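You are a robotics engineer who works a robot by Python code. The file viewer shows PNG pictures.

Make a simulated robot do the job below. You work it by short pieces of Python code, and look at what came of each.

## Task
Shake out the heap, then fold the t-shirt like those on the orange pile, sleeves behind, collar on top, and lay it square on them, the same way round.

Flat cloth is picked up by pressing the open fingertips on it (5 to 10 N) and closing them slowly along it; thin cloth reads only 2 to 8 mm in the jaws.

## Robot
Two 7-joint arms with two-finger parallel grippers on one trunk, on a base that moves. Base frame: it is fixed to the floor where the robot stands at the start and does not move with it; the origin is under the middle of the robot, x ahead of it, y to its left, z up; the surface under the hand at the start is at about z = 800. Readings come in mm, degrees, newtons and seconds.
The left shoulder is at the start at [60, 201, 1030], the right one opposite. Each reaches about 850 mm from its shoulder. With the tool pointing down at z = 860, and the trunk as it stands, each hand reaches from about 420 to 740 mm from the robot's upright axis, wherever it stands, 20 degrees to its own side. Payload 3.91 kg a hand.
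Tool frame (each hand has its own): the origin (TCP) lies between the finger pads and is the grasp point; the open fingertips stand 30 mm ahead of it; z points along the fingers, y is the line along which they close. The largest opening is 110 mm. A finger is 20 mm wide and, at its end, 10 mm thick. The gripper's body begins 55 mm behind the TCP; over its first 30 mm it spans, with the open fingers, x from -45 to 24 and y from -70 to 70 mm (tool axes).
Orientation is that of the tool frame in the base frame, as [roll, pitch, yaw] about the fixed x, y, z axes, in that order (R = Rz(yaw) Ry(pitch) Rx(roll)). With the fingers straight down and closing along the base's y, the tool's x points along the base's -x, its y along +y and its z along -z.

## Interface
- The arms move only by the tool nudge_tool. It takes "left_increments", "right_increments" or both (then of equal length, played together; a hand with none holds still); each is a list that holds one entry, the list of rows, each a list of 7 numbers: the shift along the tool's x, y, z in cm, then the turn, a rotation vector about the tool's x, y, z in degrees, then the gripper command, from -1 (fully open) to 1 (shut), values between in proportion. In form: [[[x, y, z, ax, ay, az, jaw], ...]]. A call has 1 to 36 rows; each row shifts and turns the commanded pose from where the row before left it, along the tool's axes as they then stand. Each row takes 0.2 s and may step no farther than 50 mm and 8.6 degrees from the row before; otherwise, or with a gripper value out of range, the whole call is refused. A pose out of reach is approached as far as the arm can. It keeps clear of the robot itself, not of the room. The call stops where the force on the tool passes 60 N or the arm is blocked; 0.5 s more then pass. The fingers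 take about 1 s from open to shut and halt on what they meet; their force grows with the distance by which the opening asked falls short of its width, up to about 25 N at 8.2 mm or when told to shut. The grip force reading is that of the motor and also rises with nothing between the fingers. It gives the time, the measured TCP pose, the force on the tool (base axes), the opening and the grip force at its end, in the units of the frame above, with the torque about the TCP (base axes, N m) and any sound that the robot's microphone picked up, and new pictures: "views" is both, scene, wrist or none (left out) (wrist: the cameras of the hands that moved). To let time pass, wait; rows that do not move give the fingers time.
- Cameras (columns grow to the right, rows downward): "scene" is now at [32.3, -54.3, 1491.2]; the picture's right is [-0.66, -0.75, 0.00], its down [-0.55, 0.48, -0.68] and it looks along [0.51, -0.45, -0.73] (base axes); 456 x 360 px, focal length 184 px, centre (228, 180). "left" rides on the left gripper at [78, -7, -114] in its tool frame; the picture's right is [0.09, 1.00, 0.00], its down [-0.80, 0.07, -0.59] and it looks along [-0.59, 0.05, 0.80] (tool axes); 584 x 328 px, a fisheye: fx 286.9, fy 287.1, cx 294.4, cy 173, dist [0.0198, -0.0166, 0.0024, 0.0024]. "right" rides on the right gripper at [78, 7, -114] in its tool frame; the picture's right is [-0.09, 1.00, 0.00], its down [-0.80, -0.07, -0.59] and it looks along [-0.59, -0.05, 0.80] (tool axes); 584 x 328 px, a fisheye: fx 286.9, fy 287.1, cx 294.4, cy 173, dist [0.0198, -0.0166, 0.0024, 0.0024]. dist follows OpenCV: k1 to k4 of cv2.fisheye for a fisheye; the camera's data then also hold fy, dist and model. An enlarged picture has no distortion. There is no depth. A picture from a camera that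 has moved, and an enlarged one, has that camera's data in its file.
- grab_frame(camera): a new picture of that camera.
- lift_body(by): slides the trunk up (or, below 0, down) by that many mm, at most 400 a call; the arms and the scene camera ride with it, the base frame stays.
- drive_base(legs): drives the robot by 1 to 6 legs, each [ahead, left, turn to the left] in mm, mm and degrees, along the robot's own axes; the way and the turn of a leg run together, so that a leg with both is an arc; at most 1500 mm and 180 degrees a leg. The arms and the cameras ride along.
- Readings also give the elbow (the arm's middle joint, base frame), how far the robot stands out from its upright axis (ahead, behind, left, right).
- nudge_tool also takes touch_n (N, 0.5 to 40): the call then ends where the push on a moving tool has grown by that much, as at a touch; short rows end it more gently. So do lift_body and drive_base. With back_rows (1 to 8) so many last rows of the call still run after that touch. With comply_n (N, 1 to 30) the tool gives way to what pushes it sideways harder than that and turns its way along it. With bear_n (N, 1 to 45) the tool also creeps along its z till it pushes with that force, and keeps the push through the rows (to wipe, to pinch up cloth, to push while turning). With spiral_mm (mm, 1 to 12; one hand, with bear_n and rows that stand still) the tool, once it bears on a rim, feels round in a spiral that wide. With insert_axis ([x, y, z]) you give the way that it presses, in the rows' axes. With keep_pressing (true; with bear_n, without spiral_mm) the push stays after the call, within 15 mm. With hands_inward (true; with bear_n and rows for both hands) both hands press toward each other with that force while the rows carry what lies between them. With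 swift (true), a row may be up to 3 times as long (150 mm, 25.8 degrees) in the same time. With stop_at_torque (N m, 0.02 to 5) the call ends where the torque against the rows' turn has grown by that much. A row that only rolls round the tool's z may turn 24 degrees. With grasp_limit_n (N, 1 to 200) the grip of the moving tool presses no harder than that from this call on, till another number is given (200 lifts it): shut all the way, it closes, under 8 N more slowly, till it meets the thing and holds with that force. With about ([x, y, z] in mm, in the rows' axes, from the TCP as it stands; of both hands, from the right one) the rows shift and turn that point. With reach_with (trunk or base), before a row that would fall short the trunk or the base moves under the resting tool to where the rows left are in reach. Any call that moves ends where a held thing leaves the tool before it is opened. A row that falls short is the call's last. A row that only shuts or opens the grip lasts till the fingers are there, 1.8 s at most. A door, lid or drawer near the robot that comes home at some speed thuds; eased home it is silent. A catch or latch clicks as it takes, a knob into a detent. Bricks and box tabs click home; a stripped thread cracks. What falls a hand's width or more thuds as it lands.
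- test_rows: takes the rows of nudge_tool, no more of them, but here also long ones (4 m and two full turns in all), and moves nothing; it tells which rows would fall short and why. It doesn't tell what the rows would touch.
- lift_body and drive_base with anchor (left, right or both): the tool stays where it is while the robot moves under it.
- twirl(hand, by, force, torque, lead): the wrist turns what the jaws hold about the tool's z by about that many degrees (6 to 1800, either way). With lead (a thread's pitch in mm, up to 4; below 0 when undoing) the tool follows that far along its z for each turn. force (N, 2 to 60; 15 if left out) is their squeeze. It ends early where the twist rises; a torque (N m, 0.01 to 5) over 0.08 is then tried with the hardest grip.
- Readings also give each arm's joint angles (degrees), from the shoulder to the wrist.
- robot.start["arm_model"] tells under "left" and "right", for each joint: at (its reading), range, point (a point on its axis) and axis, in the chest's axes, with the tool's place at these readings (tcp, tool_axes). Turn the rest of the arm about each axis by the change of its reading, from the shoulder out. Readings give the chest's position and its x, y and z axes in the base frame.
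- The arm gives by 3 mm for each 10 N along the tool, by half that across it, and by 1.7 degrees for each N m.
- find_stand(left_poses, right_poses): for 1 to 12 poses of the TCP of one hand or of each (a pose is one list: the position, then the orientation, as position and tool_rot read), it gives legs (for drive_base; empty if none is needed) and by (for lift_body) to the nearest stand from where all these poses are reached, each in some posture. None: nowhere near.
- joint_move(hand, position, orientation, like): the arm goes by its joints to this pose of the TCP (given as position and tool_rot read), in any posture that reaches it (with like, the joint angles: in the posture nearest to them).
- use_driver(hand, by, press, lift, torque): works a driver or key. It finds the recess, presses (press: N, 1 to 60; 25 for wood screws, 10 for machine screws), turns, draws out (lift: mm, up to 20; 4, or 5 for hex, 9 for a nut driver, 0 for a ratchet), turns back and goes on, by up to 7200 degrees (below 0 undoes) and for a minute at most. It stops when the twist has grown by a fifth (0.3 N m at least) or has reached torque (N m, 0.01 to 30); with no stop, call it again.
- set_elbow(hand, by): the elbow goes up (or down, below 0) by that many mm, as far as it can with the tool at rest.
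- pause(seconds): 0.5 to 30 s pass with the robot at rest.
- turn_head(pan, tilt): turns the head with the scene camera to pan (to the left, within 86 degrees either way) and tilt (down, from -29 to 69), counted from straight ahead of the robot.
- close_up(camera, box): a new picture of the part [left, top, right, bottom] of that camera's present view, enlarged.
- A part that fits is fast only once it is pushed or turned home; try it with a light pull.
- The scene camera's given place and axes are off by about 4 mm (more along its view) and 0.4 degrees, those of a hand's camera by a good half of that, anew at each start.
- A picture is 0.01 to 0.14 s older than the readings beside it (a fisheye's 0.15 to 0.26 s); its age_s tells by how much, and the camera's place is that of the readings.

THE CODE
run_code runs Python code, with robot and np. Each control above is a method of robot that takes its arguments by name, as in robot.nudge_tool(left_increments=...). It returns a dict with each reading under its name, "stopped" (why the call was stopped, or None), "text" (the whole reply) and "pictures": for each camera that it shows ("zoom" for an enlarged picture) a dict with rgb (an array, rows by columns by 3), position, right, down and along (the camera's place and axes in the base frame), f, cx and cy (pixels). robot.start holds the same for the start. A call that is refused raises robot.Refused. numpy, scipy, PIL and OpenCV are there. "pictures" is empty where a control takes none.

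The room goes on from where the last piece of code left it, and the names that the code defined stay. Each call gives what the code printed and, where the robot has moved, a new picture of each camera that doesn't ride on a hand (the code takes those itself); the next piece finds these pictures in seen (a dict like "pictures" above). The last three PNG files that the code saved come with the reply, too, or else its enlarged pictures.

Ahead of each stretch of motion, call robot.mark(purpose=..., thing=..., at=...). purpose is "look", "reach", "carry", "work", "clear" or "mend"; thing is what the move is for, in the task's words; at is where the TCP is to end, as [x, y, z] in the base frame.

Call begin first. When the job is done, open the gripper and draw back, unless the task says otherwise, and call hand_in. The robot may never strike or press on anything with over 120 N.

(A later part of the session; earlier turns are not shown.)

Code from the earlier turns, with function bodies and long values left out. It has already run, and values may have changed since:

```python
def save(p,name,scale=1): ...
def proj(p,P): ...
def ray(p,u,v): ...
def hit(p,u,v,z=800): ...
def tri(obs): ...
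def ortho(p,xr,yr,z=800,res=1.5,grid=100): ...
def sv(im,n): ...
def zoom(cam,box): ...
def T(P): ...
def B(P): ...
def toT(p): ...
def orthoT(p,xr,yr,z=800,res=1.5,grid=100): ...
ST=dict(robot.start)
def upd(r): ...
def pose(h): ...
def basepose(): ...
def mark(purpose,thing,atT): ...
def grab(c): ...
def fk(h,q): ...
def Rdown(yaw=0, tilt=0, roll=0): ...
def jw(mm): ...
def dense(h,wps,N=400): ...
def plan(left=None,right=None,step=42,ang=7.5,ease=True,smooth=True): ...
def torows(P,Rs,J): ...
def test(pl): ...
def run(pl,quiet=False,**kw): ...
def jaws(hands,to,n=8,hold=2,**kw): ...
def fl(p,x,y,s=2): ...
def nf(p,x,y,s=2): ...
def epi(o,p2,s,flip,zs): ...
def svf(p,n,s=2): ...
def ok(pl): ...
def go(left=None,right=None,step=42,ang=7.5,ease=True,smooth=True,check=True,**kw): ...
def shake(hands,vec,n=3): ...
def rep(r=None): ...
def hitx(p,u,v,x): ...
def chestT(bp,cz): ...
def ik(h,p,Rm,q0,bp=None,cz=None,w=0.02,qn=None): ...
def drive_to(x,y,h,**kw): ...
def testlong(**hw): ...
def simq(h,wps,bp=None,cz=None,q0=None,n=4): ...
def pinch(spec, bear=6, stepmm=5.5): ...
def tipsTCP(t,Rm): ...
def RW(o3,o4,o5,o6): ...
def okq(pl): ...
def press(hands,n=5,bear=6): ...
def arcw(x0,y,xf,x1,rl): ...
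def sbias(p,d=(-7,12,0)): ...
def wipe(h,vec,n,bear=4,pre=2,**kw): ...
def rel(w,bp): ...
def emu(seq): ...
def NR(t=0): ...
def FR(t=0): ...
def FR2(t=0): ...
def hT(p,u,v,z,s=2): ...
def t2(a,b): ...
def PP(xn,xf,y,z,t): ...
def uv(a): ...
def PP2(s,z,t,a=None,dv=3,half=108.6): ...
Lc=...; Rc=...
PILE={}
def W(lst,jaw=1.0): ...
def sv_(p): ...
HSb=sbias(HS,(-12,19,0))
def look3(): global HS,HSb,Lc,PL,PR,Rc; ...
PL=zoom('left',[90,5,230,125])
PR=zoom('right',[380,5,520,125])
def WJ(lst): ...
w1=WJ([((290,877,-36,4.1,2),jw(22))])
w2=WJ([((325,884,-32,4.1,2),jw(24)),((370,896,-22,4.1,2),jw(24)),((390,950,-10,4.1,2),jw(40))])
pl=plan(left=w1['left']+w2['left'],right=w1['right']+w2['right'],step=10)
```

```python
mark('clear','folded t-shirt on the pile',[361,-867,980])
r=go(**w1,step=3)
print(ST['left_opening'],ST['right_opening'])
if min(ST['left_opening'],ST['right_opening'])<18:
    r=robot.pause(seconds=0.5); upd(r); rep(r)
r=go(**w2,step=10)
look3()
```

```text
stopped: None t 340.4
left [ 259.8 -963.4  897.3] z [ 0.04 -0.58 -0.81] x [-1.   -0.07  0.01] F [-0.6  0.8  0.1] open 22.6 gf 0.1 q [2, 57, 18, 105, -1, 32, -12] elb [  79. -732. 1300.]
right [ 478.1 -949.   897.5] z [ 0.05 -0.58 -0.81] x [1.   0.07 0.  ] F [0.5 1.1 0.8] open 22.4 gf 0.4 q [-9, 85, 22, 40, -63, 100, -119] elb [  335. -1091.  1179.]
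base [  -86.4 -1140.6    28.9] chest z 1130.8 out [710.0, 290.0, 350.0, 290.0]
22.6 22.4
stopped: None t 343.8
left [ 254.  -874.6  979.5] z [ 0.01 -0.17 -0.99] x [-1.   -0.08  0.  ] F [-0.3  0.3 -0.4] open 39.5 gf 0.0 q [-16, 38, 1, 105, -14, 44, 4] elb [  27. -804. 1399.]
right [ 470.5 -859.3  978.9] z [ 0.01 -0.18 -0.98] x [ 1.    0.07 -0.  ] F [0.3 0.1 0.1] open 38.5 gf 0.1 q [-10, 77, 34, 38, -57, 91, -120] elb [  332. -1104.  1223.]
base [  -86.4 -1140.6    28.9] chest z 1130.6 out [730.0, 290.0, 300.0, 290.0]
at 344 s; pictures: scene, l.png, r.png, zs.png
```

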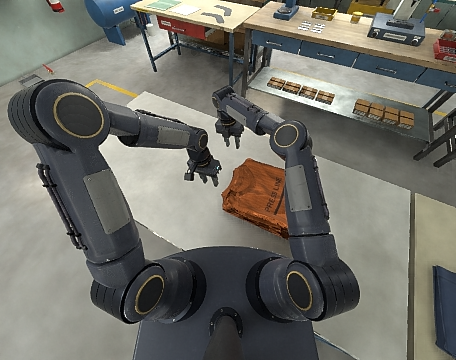

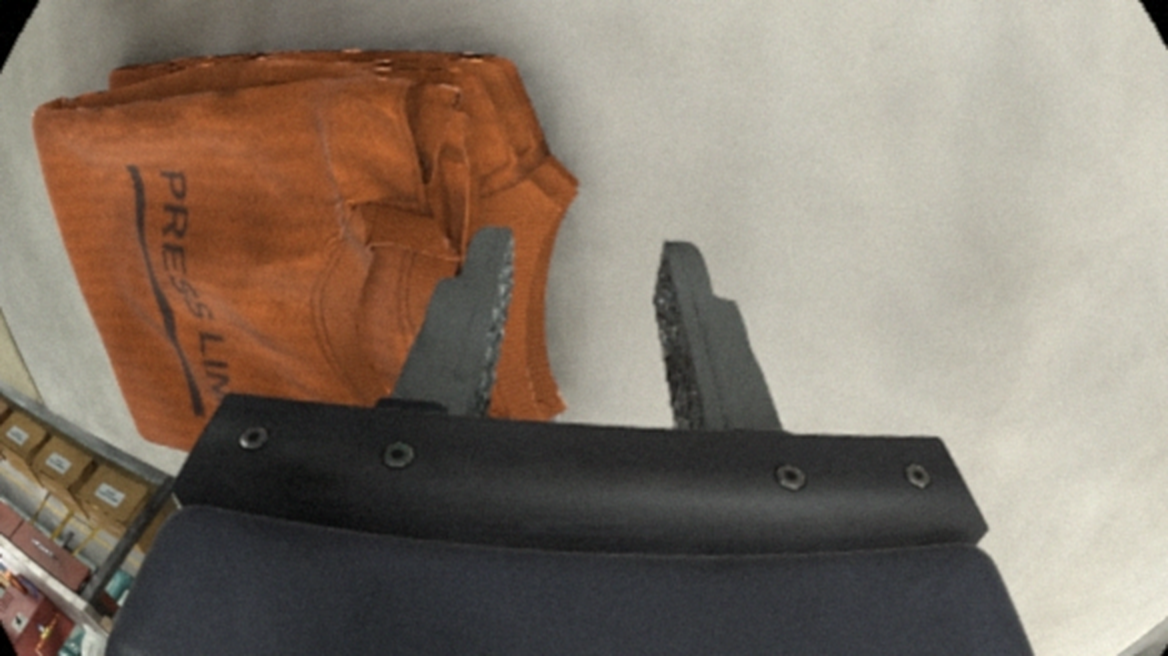

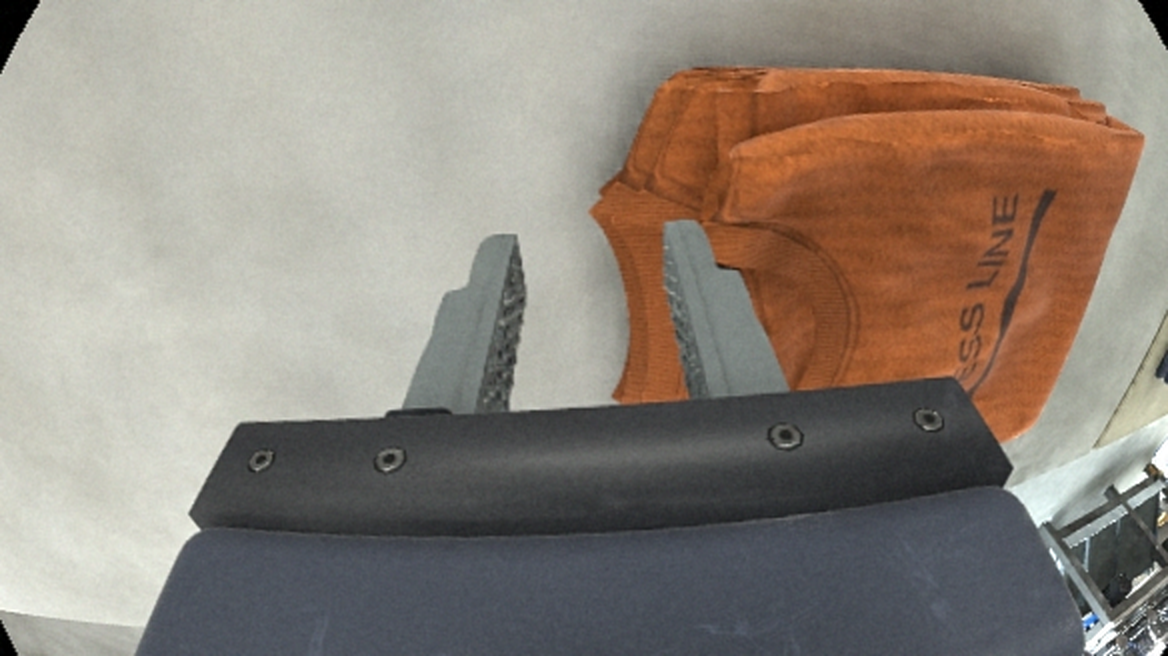

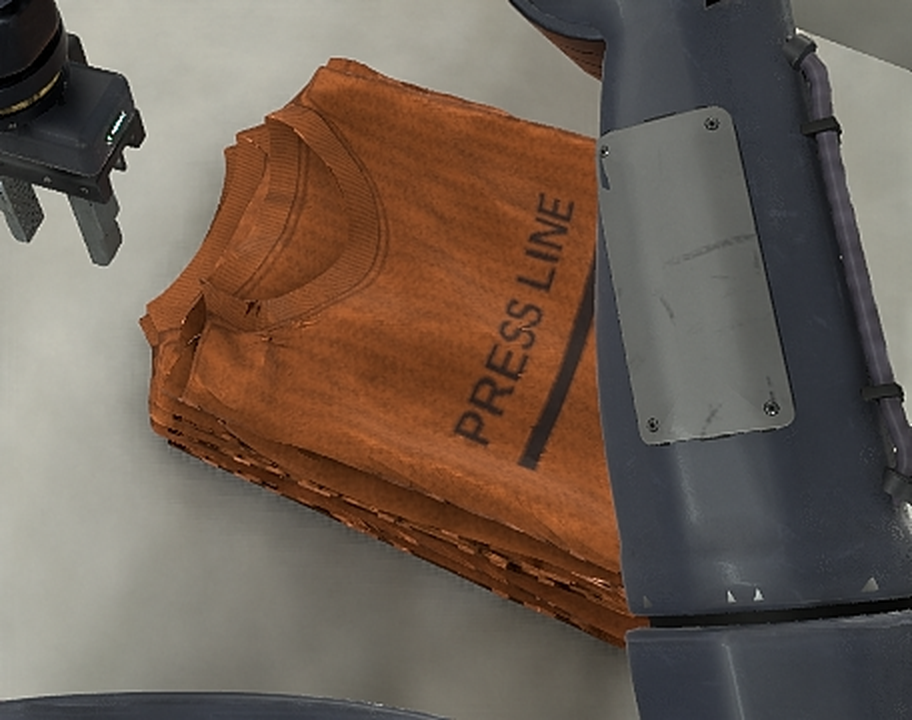

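```python
PL=zoom('left',[130,10,300,180]); PR=zoom('right',[285,20,455,190]); HS=zoom('scene',[215,155,285,222]); HSb=sbias(HS,(-3,8,0))
save(PL,'zl.png',2); save(PR,'zr.png',2); save(HS,'zs.png',2.5)
```

```text
at 344 s; pictures: zl.png, zr.png, zs.png
```

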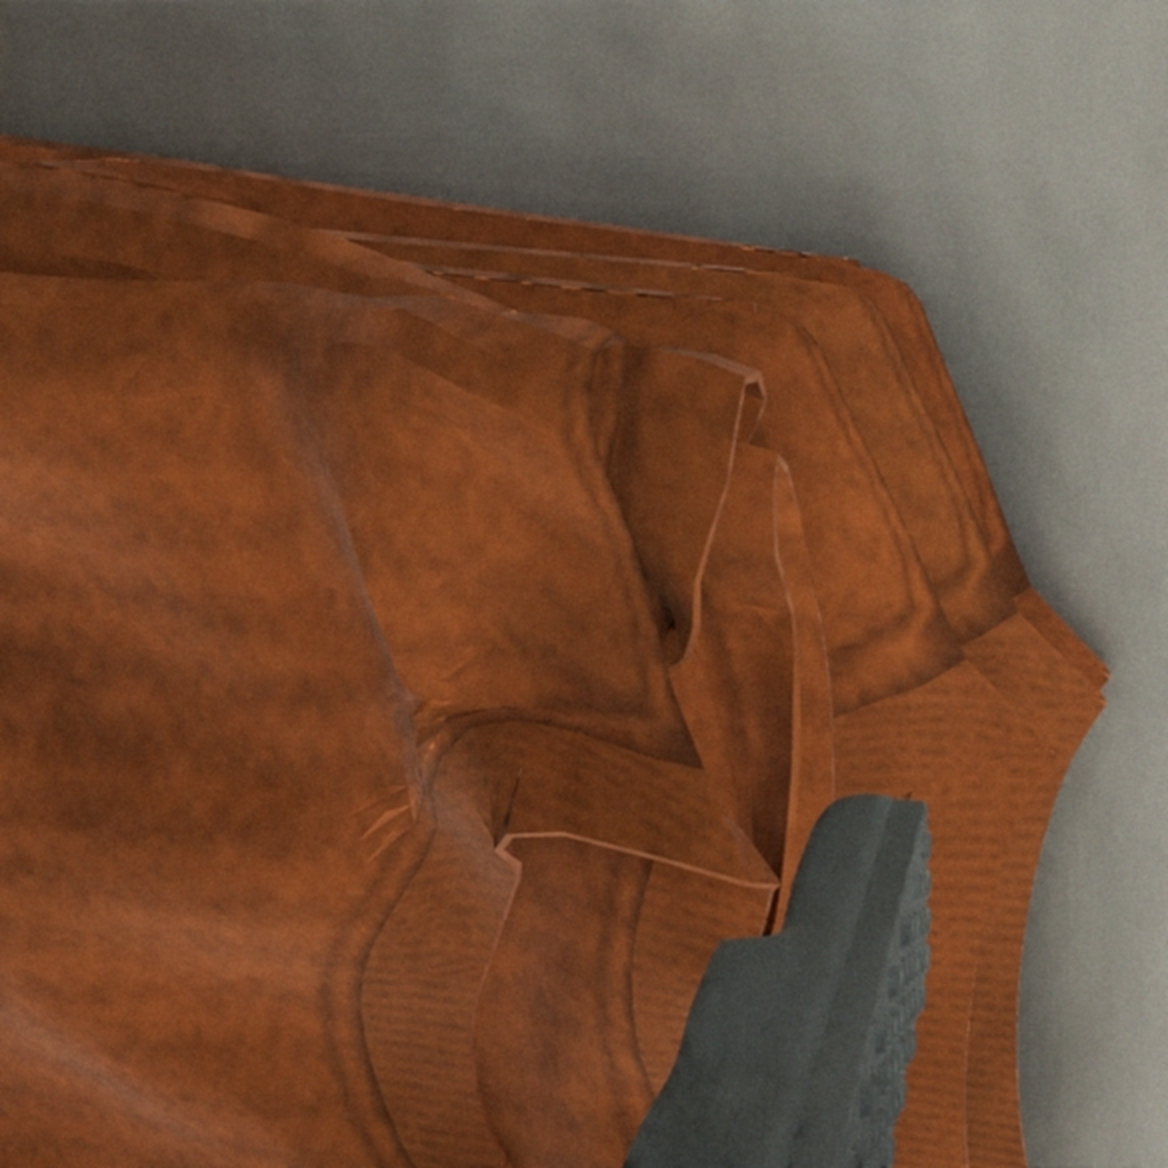

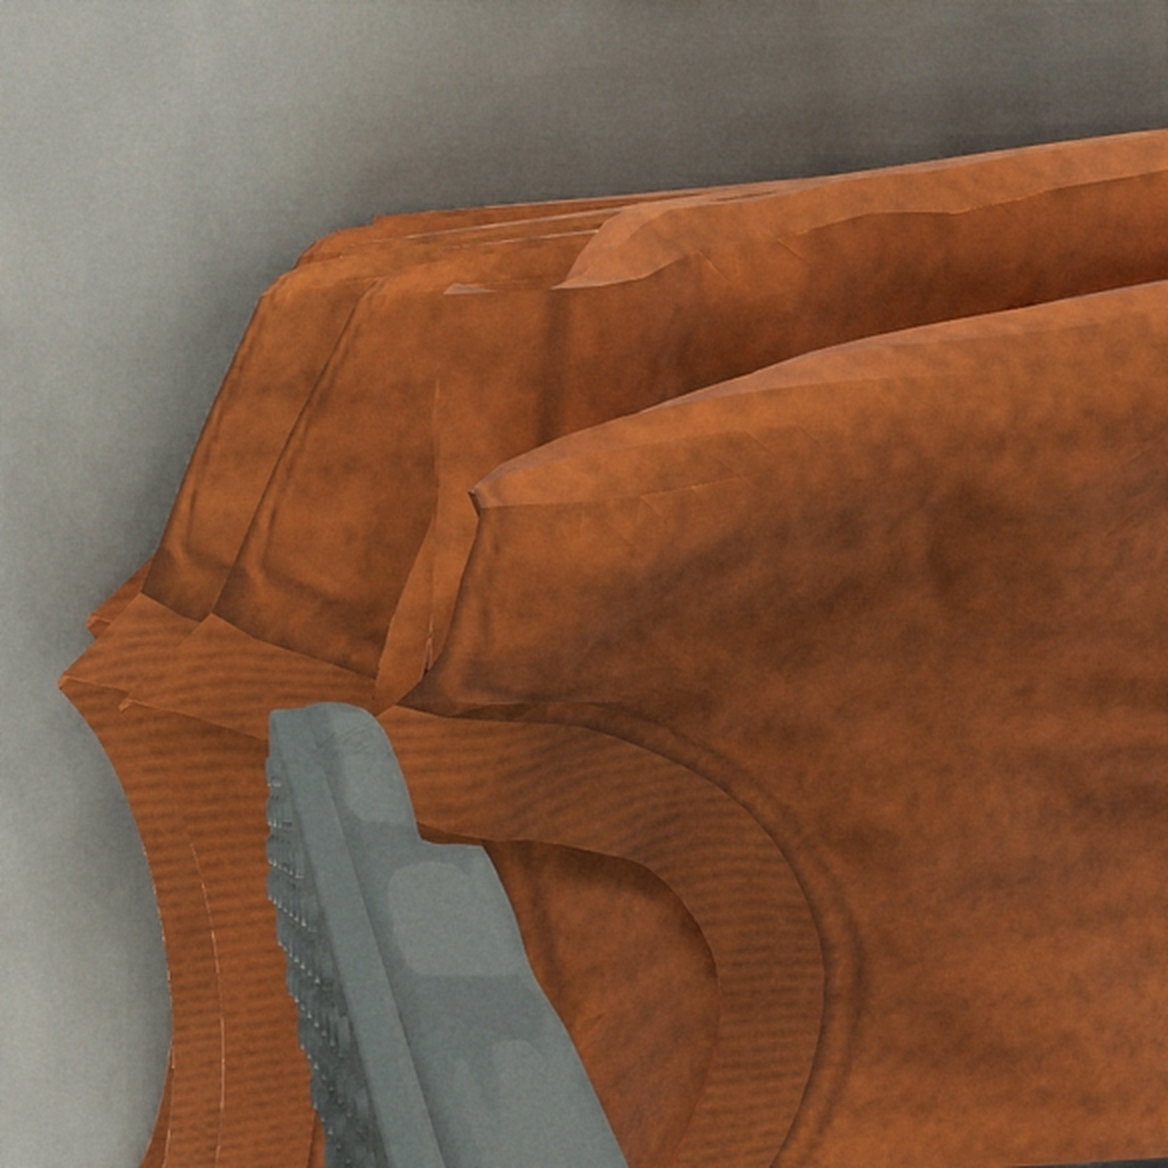

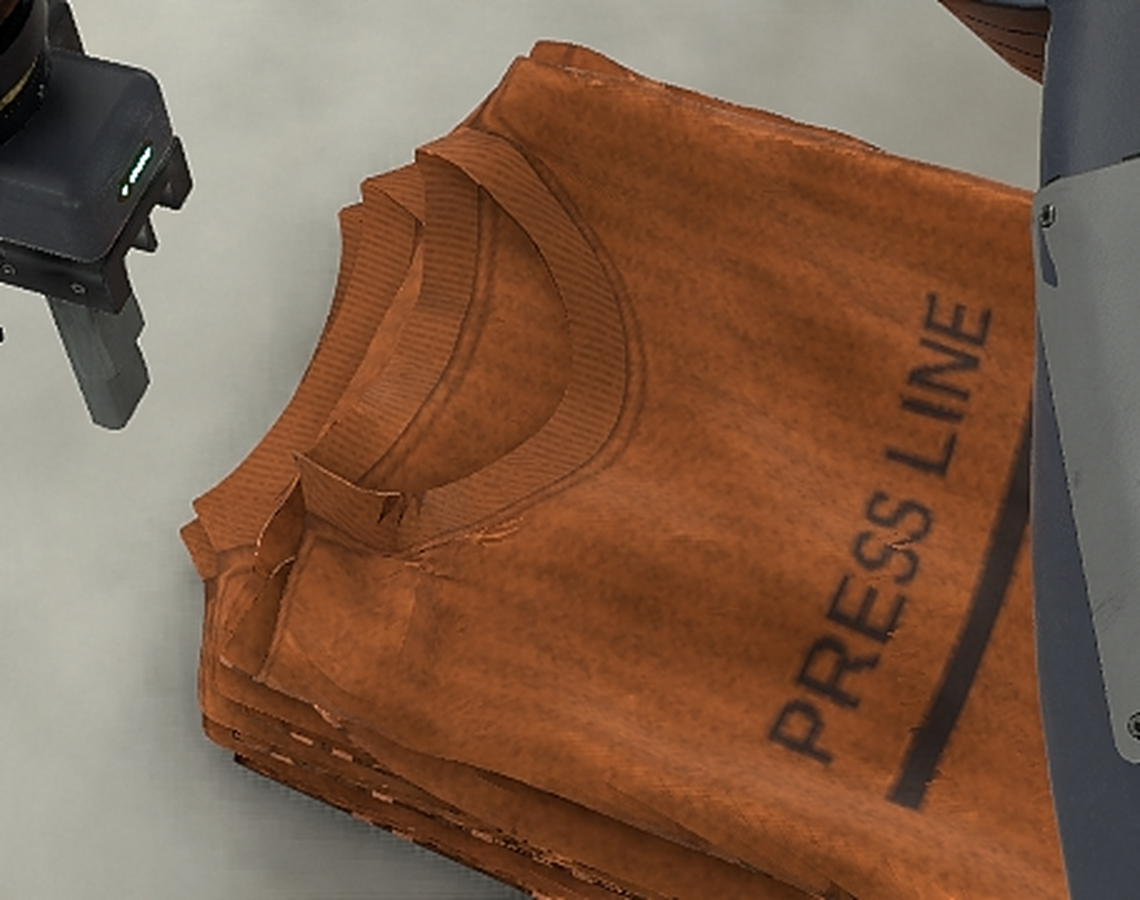

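```python
def t3(*o):
    p,e=tri(list(o)); return sv_(T(p)),e
print('pile neck2 near (check)',t3(nf(PL,1103,705),nf(HSb,194,503,2.5)))
print('neck near',t3(nf(PL,778,885),nf(HSb,296,455,2.5)))
print('rib near',t3(nf(PL,703,768),nf(HSb,302,512,2.5)))
print('sh near',t3(nf(PL,612,338),nf(HSb,262,680,2.5)))
print('hem corner',t3(nf(PL,755,378),nf(HSb,222,660,2.5)))
print('kink',t3(nf(PL,500,848),nf(HSb,420,495,2.5)))
print('sh far',t3(nf(PR,474,495),nf(HSb,520,57,2.5)))
print('rib far',t3(nf(PR,385,710),nf(HSb,462,127,2.5)))
print('bar near',t3(nf(Lc,133,167),nf(HSb,906,803,2.5)))
print('bar far',t3(nf(Lc,197,414),nf(Rc,1048,192)))
print('fold far',t3(nf(Lc,145,440),nf(Rc,1143,135)))
for z in (865,875,885): print('fold near',sv_(hT(Lc,35,112,z)))
print('neck front',t3(nf(Lc,328,295),nf(Rc,845,310)))
```

```text
pile neck2 near (check) (array([364., -71., 816.]), [2.8, 2.8])
neck near (array([326., -66., 882.]), [3.1, 3.1])
rib near (array([315., -84., 883.]), [3.1, 3.1])
sh near (array([ 303., -139.,  874.]), [2.0, 2.0])
hem corner (array([ 319., -135.,  864.]), [1.9, 1.9])
kink (array([282., -66., 889.]), [2.2, 2.2])
sh far (array([320., 115., 880.]), [1.3, 1.3])
rib far (array([328.,  81., 874.]), [0.7, 0.7])
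bar near (array([111., -95., 878.]), [2.2, 2.2])
bar far (array([112.,  88., 890.]), [1.6, 1.6])
fold far (array([ 35., 132., 902.]), [0.0, 0.0])
fold near [ -26. -132.  865.]
fold near [  -6. -133.  875.]
fold near [  13. -136.  885.]
neck front (array([222.,  -2., 844.]), [0.2, 0.2])
at 344 s; pictures: none, as the robot has not moved
```

```python
PL=zoom('left',[5,10,215,230]); PR=zoom('right',[380,20,584,230]); 
save(PL,'zl.png',2); save(PR,'zr.png',2)
```

```text
at 344 s; pictures: zl.png, zr.png
```

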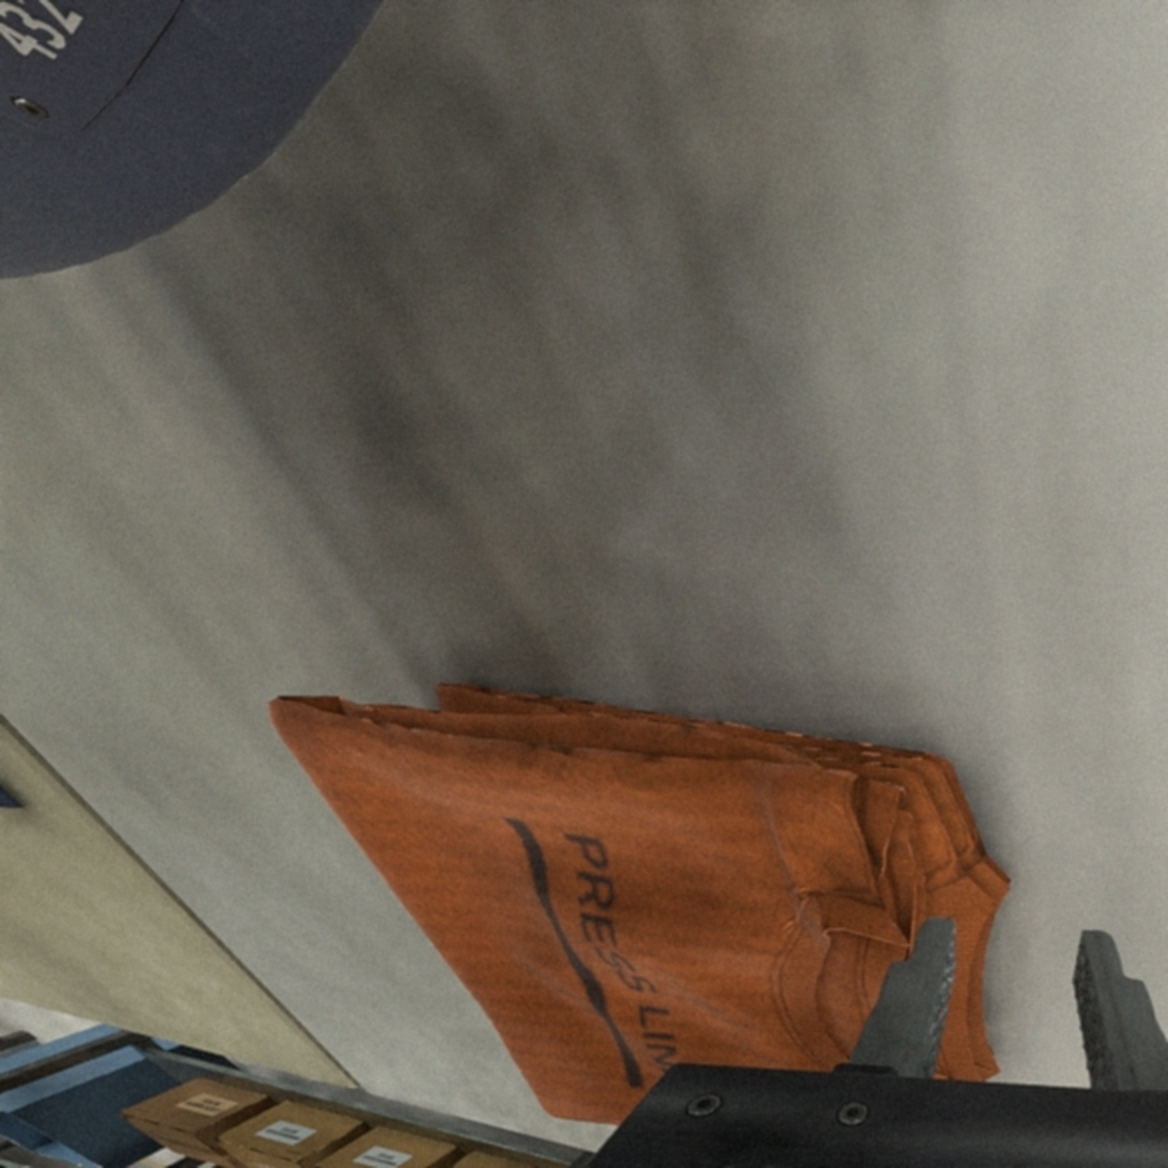

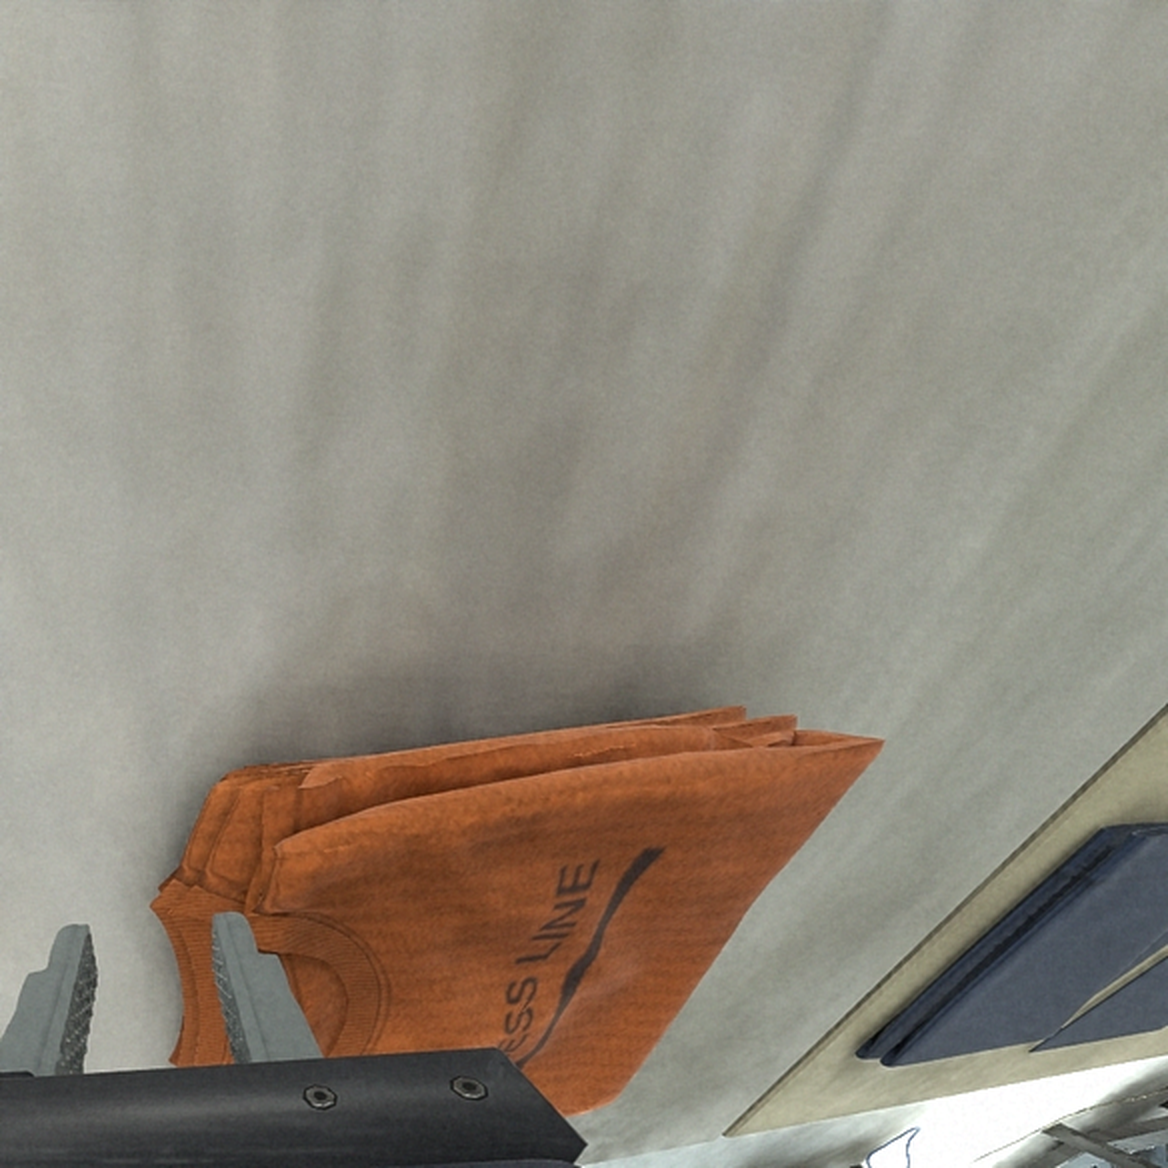

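```python
Lw=[tipsTCP([240,-870,1020],Rdown(94,-6,90))+(jw(80),),tipsTCP([215,-860,1080],Rdown(94,0,90))+(-1.0,)]
Rw=[tipsTCP([480,-1050,1060],Rdown(94,-5,-90))+(jw(80),),tipsTCP([480,-1360,1090],Rdown(94,0,-90))+(-1.0,)]
pl=plan(left=Lw,right=Rw,step=40)
if ok(pl):
    mark('clear','folded t-shirt on the pile',[480,-1360,1120])
    r=go(left=Lw,right=Rw,step=40)
    look3()
```

```text
stopped: None t 347.8
left [ 215.3 -860.5 1110.4] z [ 0. -0. -1.] x [-1.   -0.06  0.  ] F [-0.1  0.4 -0.2] open 108.4 gf 0.0 q [-25, 20, 0, 104, -20, 65, 10] elb [ -68. -828. 1446.]
right [  477.5 -1361.1  1118.3] z [ 0. -0. -1.] x [1.   0.07 0.  ] F [-0.3  0.2 -0.1] open 107.9 gf 0.0 q [65, 15, 44, 90, -30, 74, -170] elb [  184. -1431.  1412.]
base [  -86.4 -1140.6    28.9] chest z 1131.2 out [480.0, 290.0, 330.0, 540.0]
at 348 s; pictures: scene, l.png, r.png, zs.png
```

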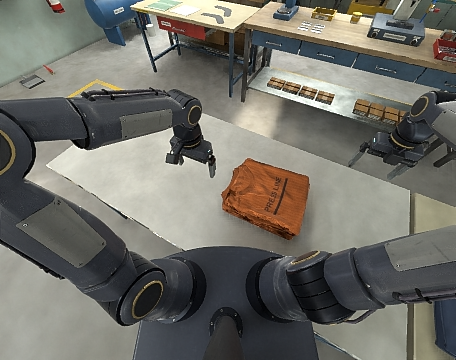

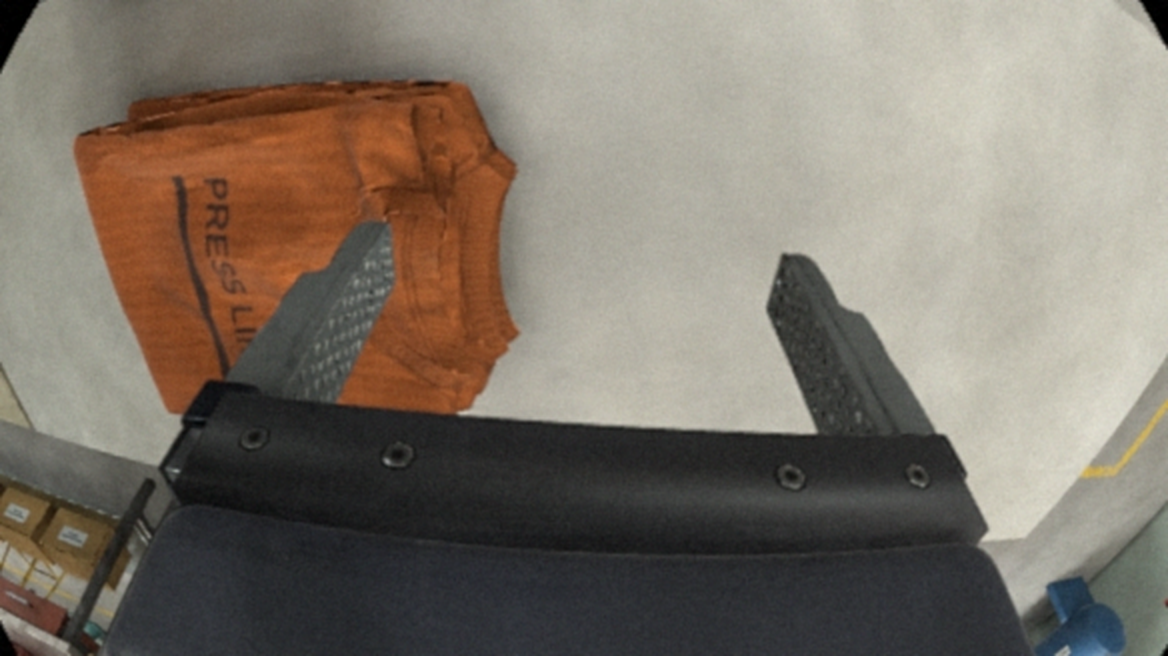

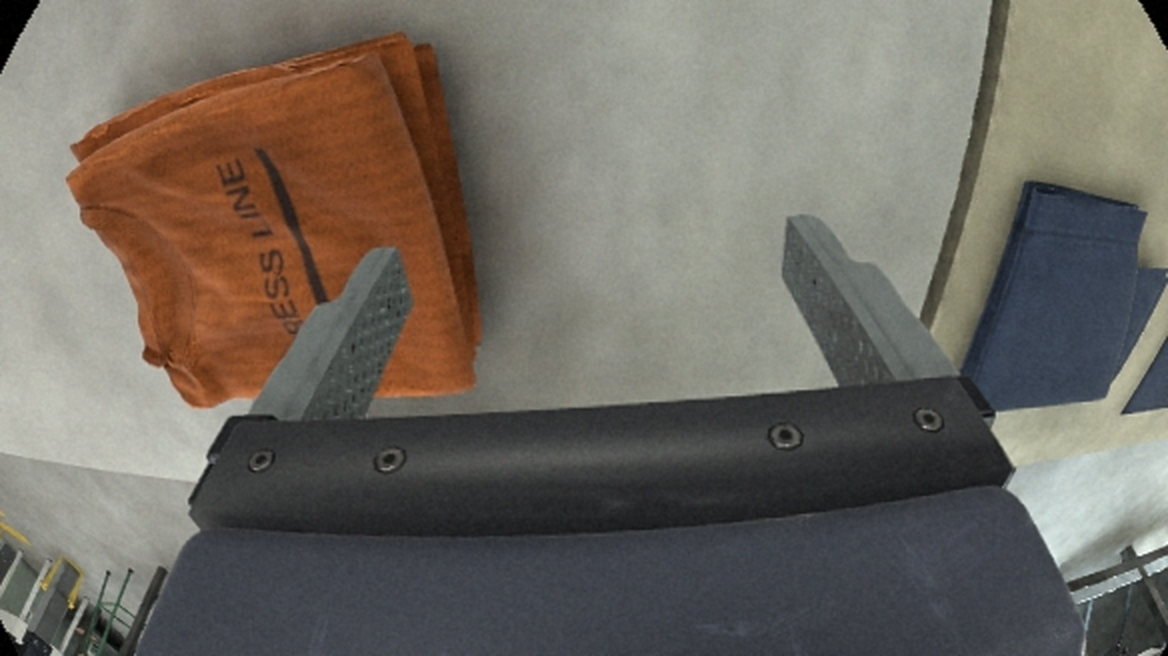

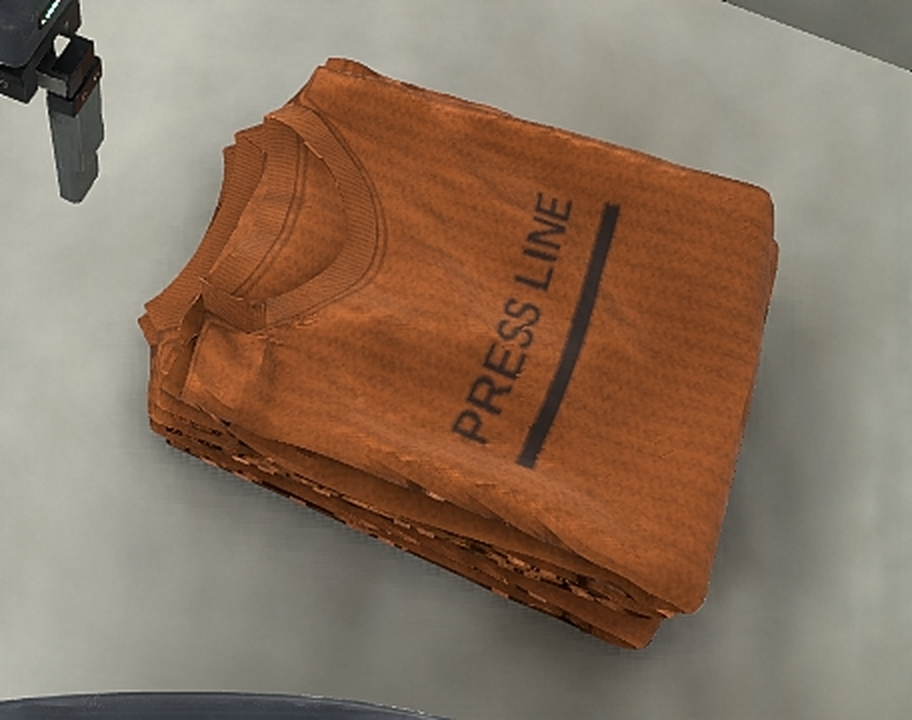

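```python
PL=zoom('left',[25,25,275,215]); PR=zoom('right',[20,5,255,215])
save(PL,'zl.png',2); save(PR,'zr.png',2)
print('fold near',t3(nf(Lc,77,142),nf(Rc,474,385)),t3(nf(HSb,700,608),nf(Rc,474,385)))
print('fold far',t3(nf(HSb,768,192),nf(Rc,378,55)))
print('bar far',t3(nf(HSb,612,205),nf(Rc,260,150)))
print('sh far',t3(nf(HSb,322,68),nf(Rc,68,180)))
print('pile fold far',sv_(hT(Rc,403,34,846)),'was',sv_(PILE['fold far']))
print('pile neck near',sv_(hT(Lc,516,172,816)))
```

```text
fold near (array([   8., -133.,  878.]), [1.9, 1.9]) (array([   6., -134.,  876.]), [2.9, 2.9])
fold far (array([ 24., 135., 881.]), [5.1, 5.1])
bar far (array([116.,  88., 884.]), [2.6, 2.6])
sh far (array([320., 114., 886.]), [4.1, 4.1])
pile fold far [ 12. 141. 846.] was [  4. 135. 846.]
pile neck near [364. -77. 816.]
at 348 s; pictures: zl.png, zr.png
```

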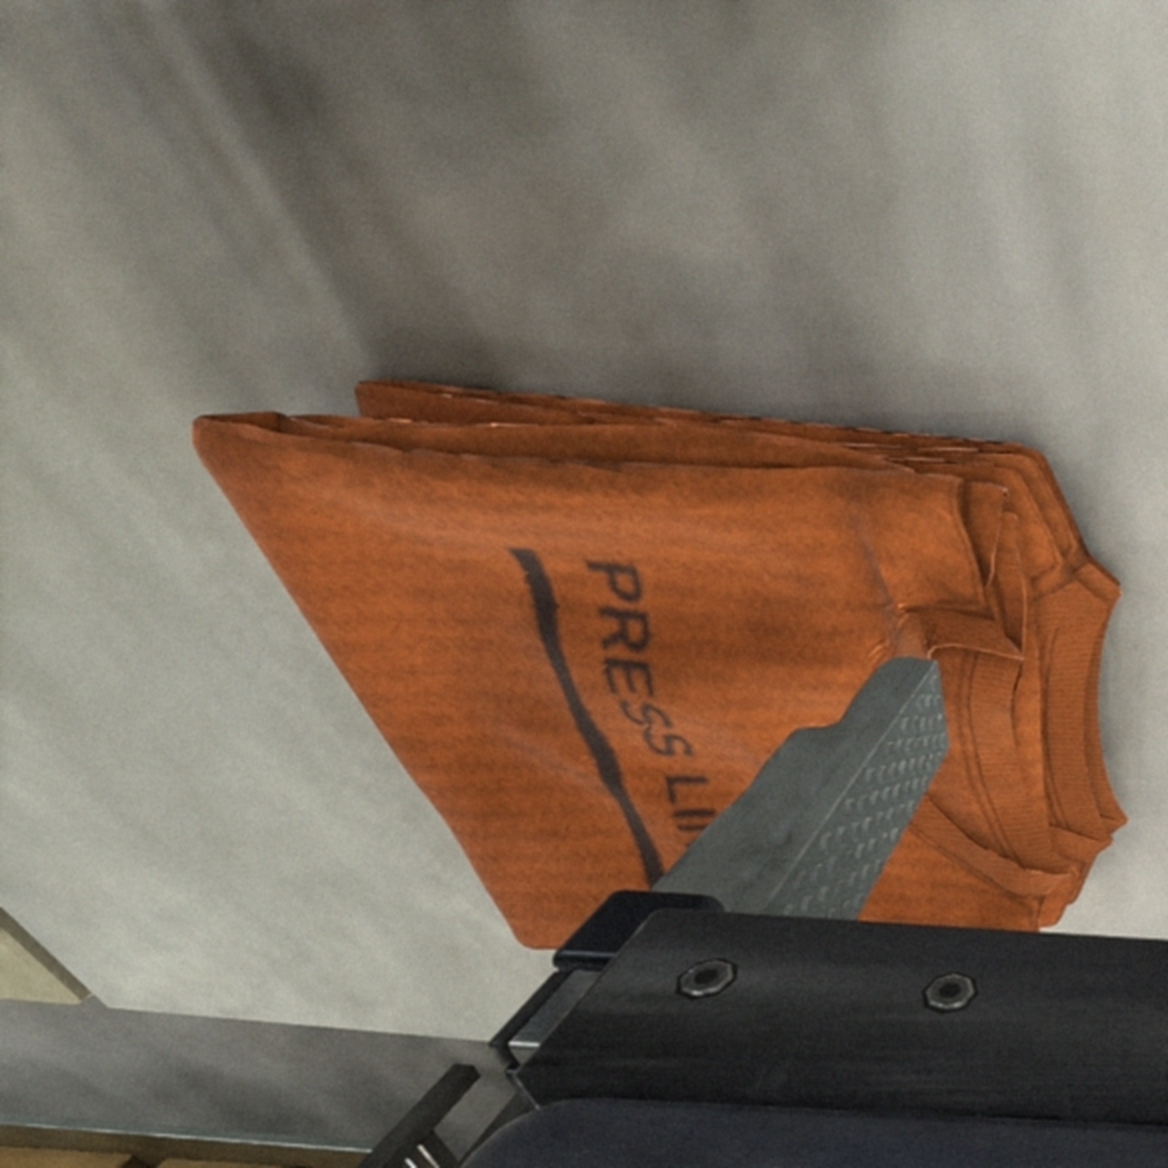

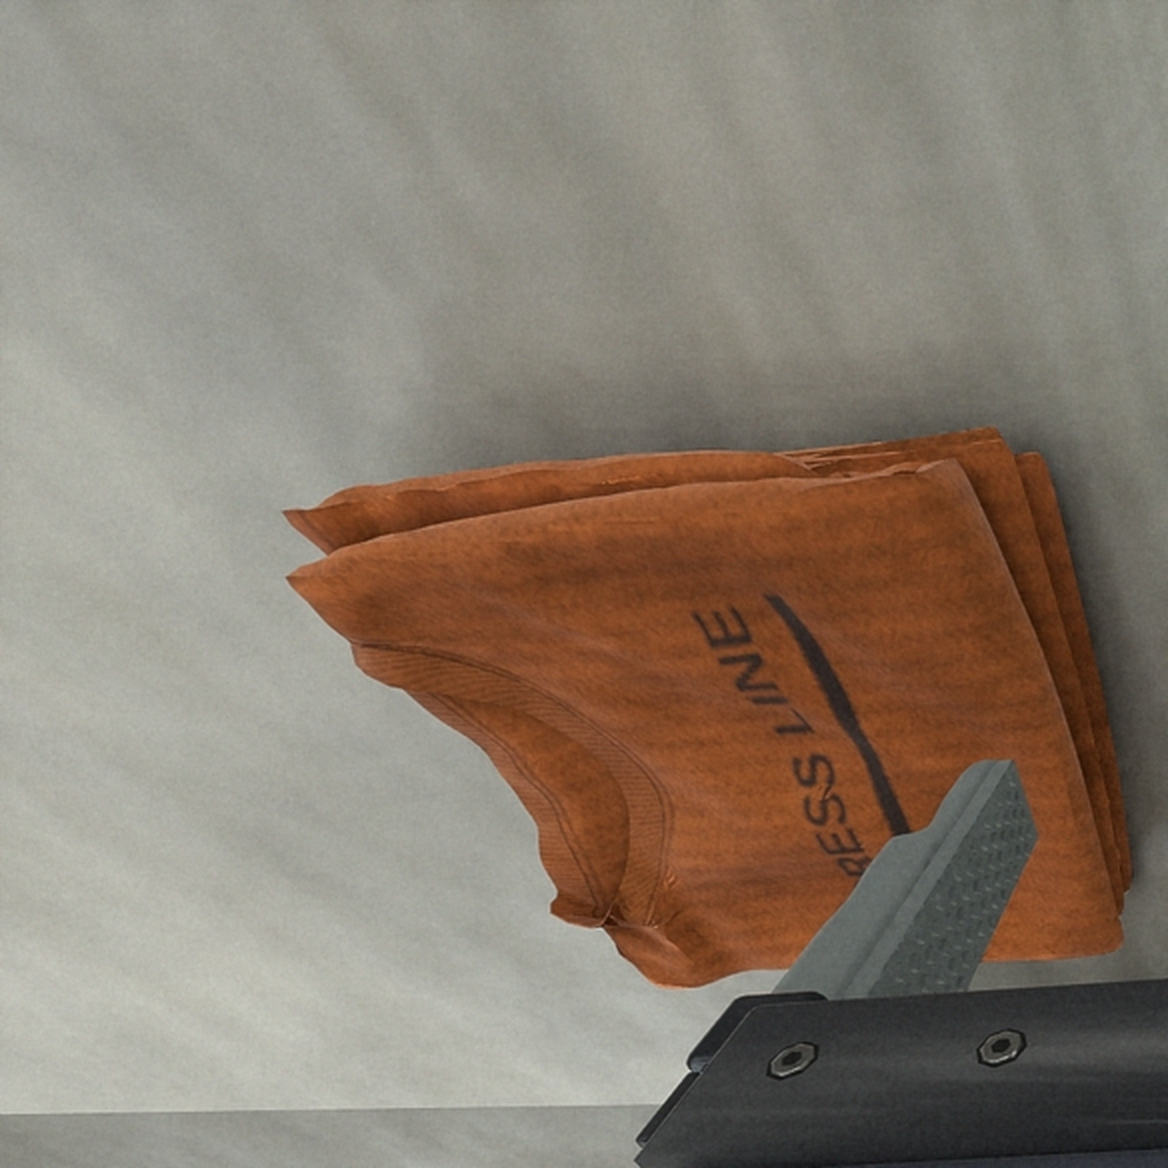

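Request:
hand_in()

```text
Handed in.
```

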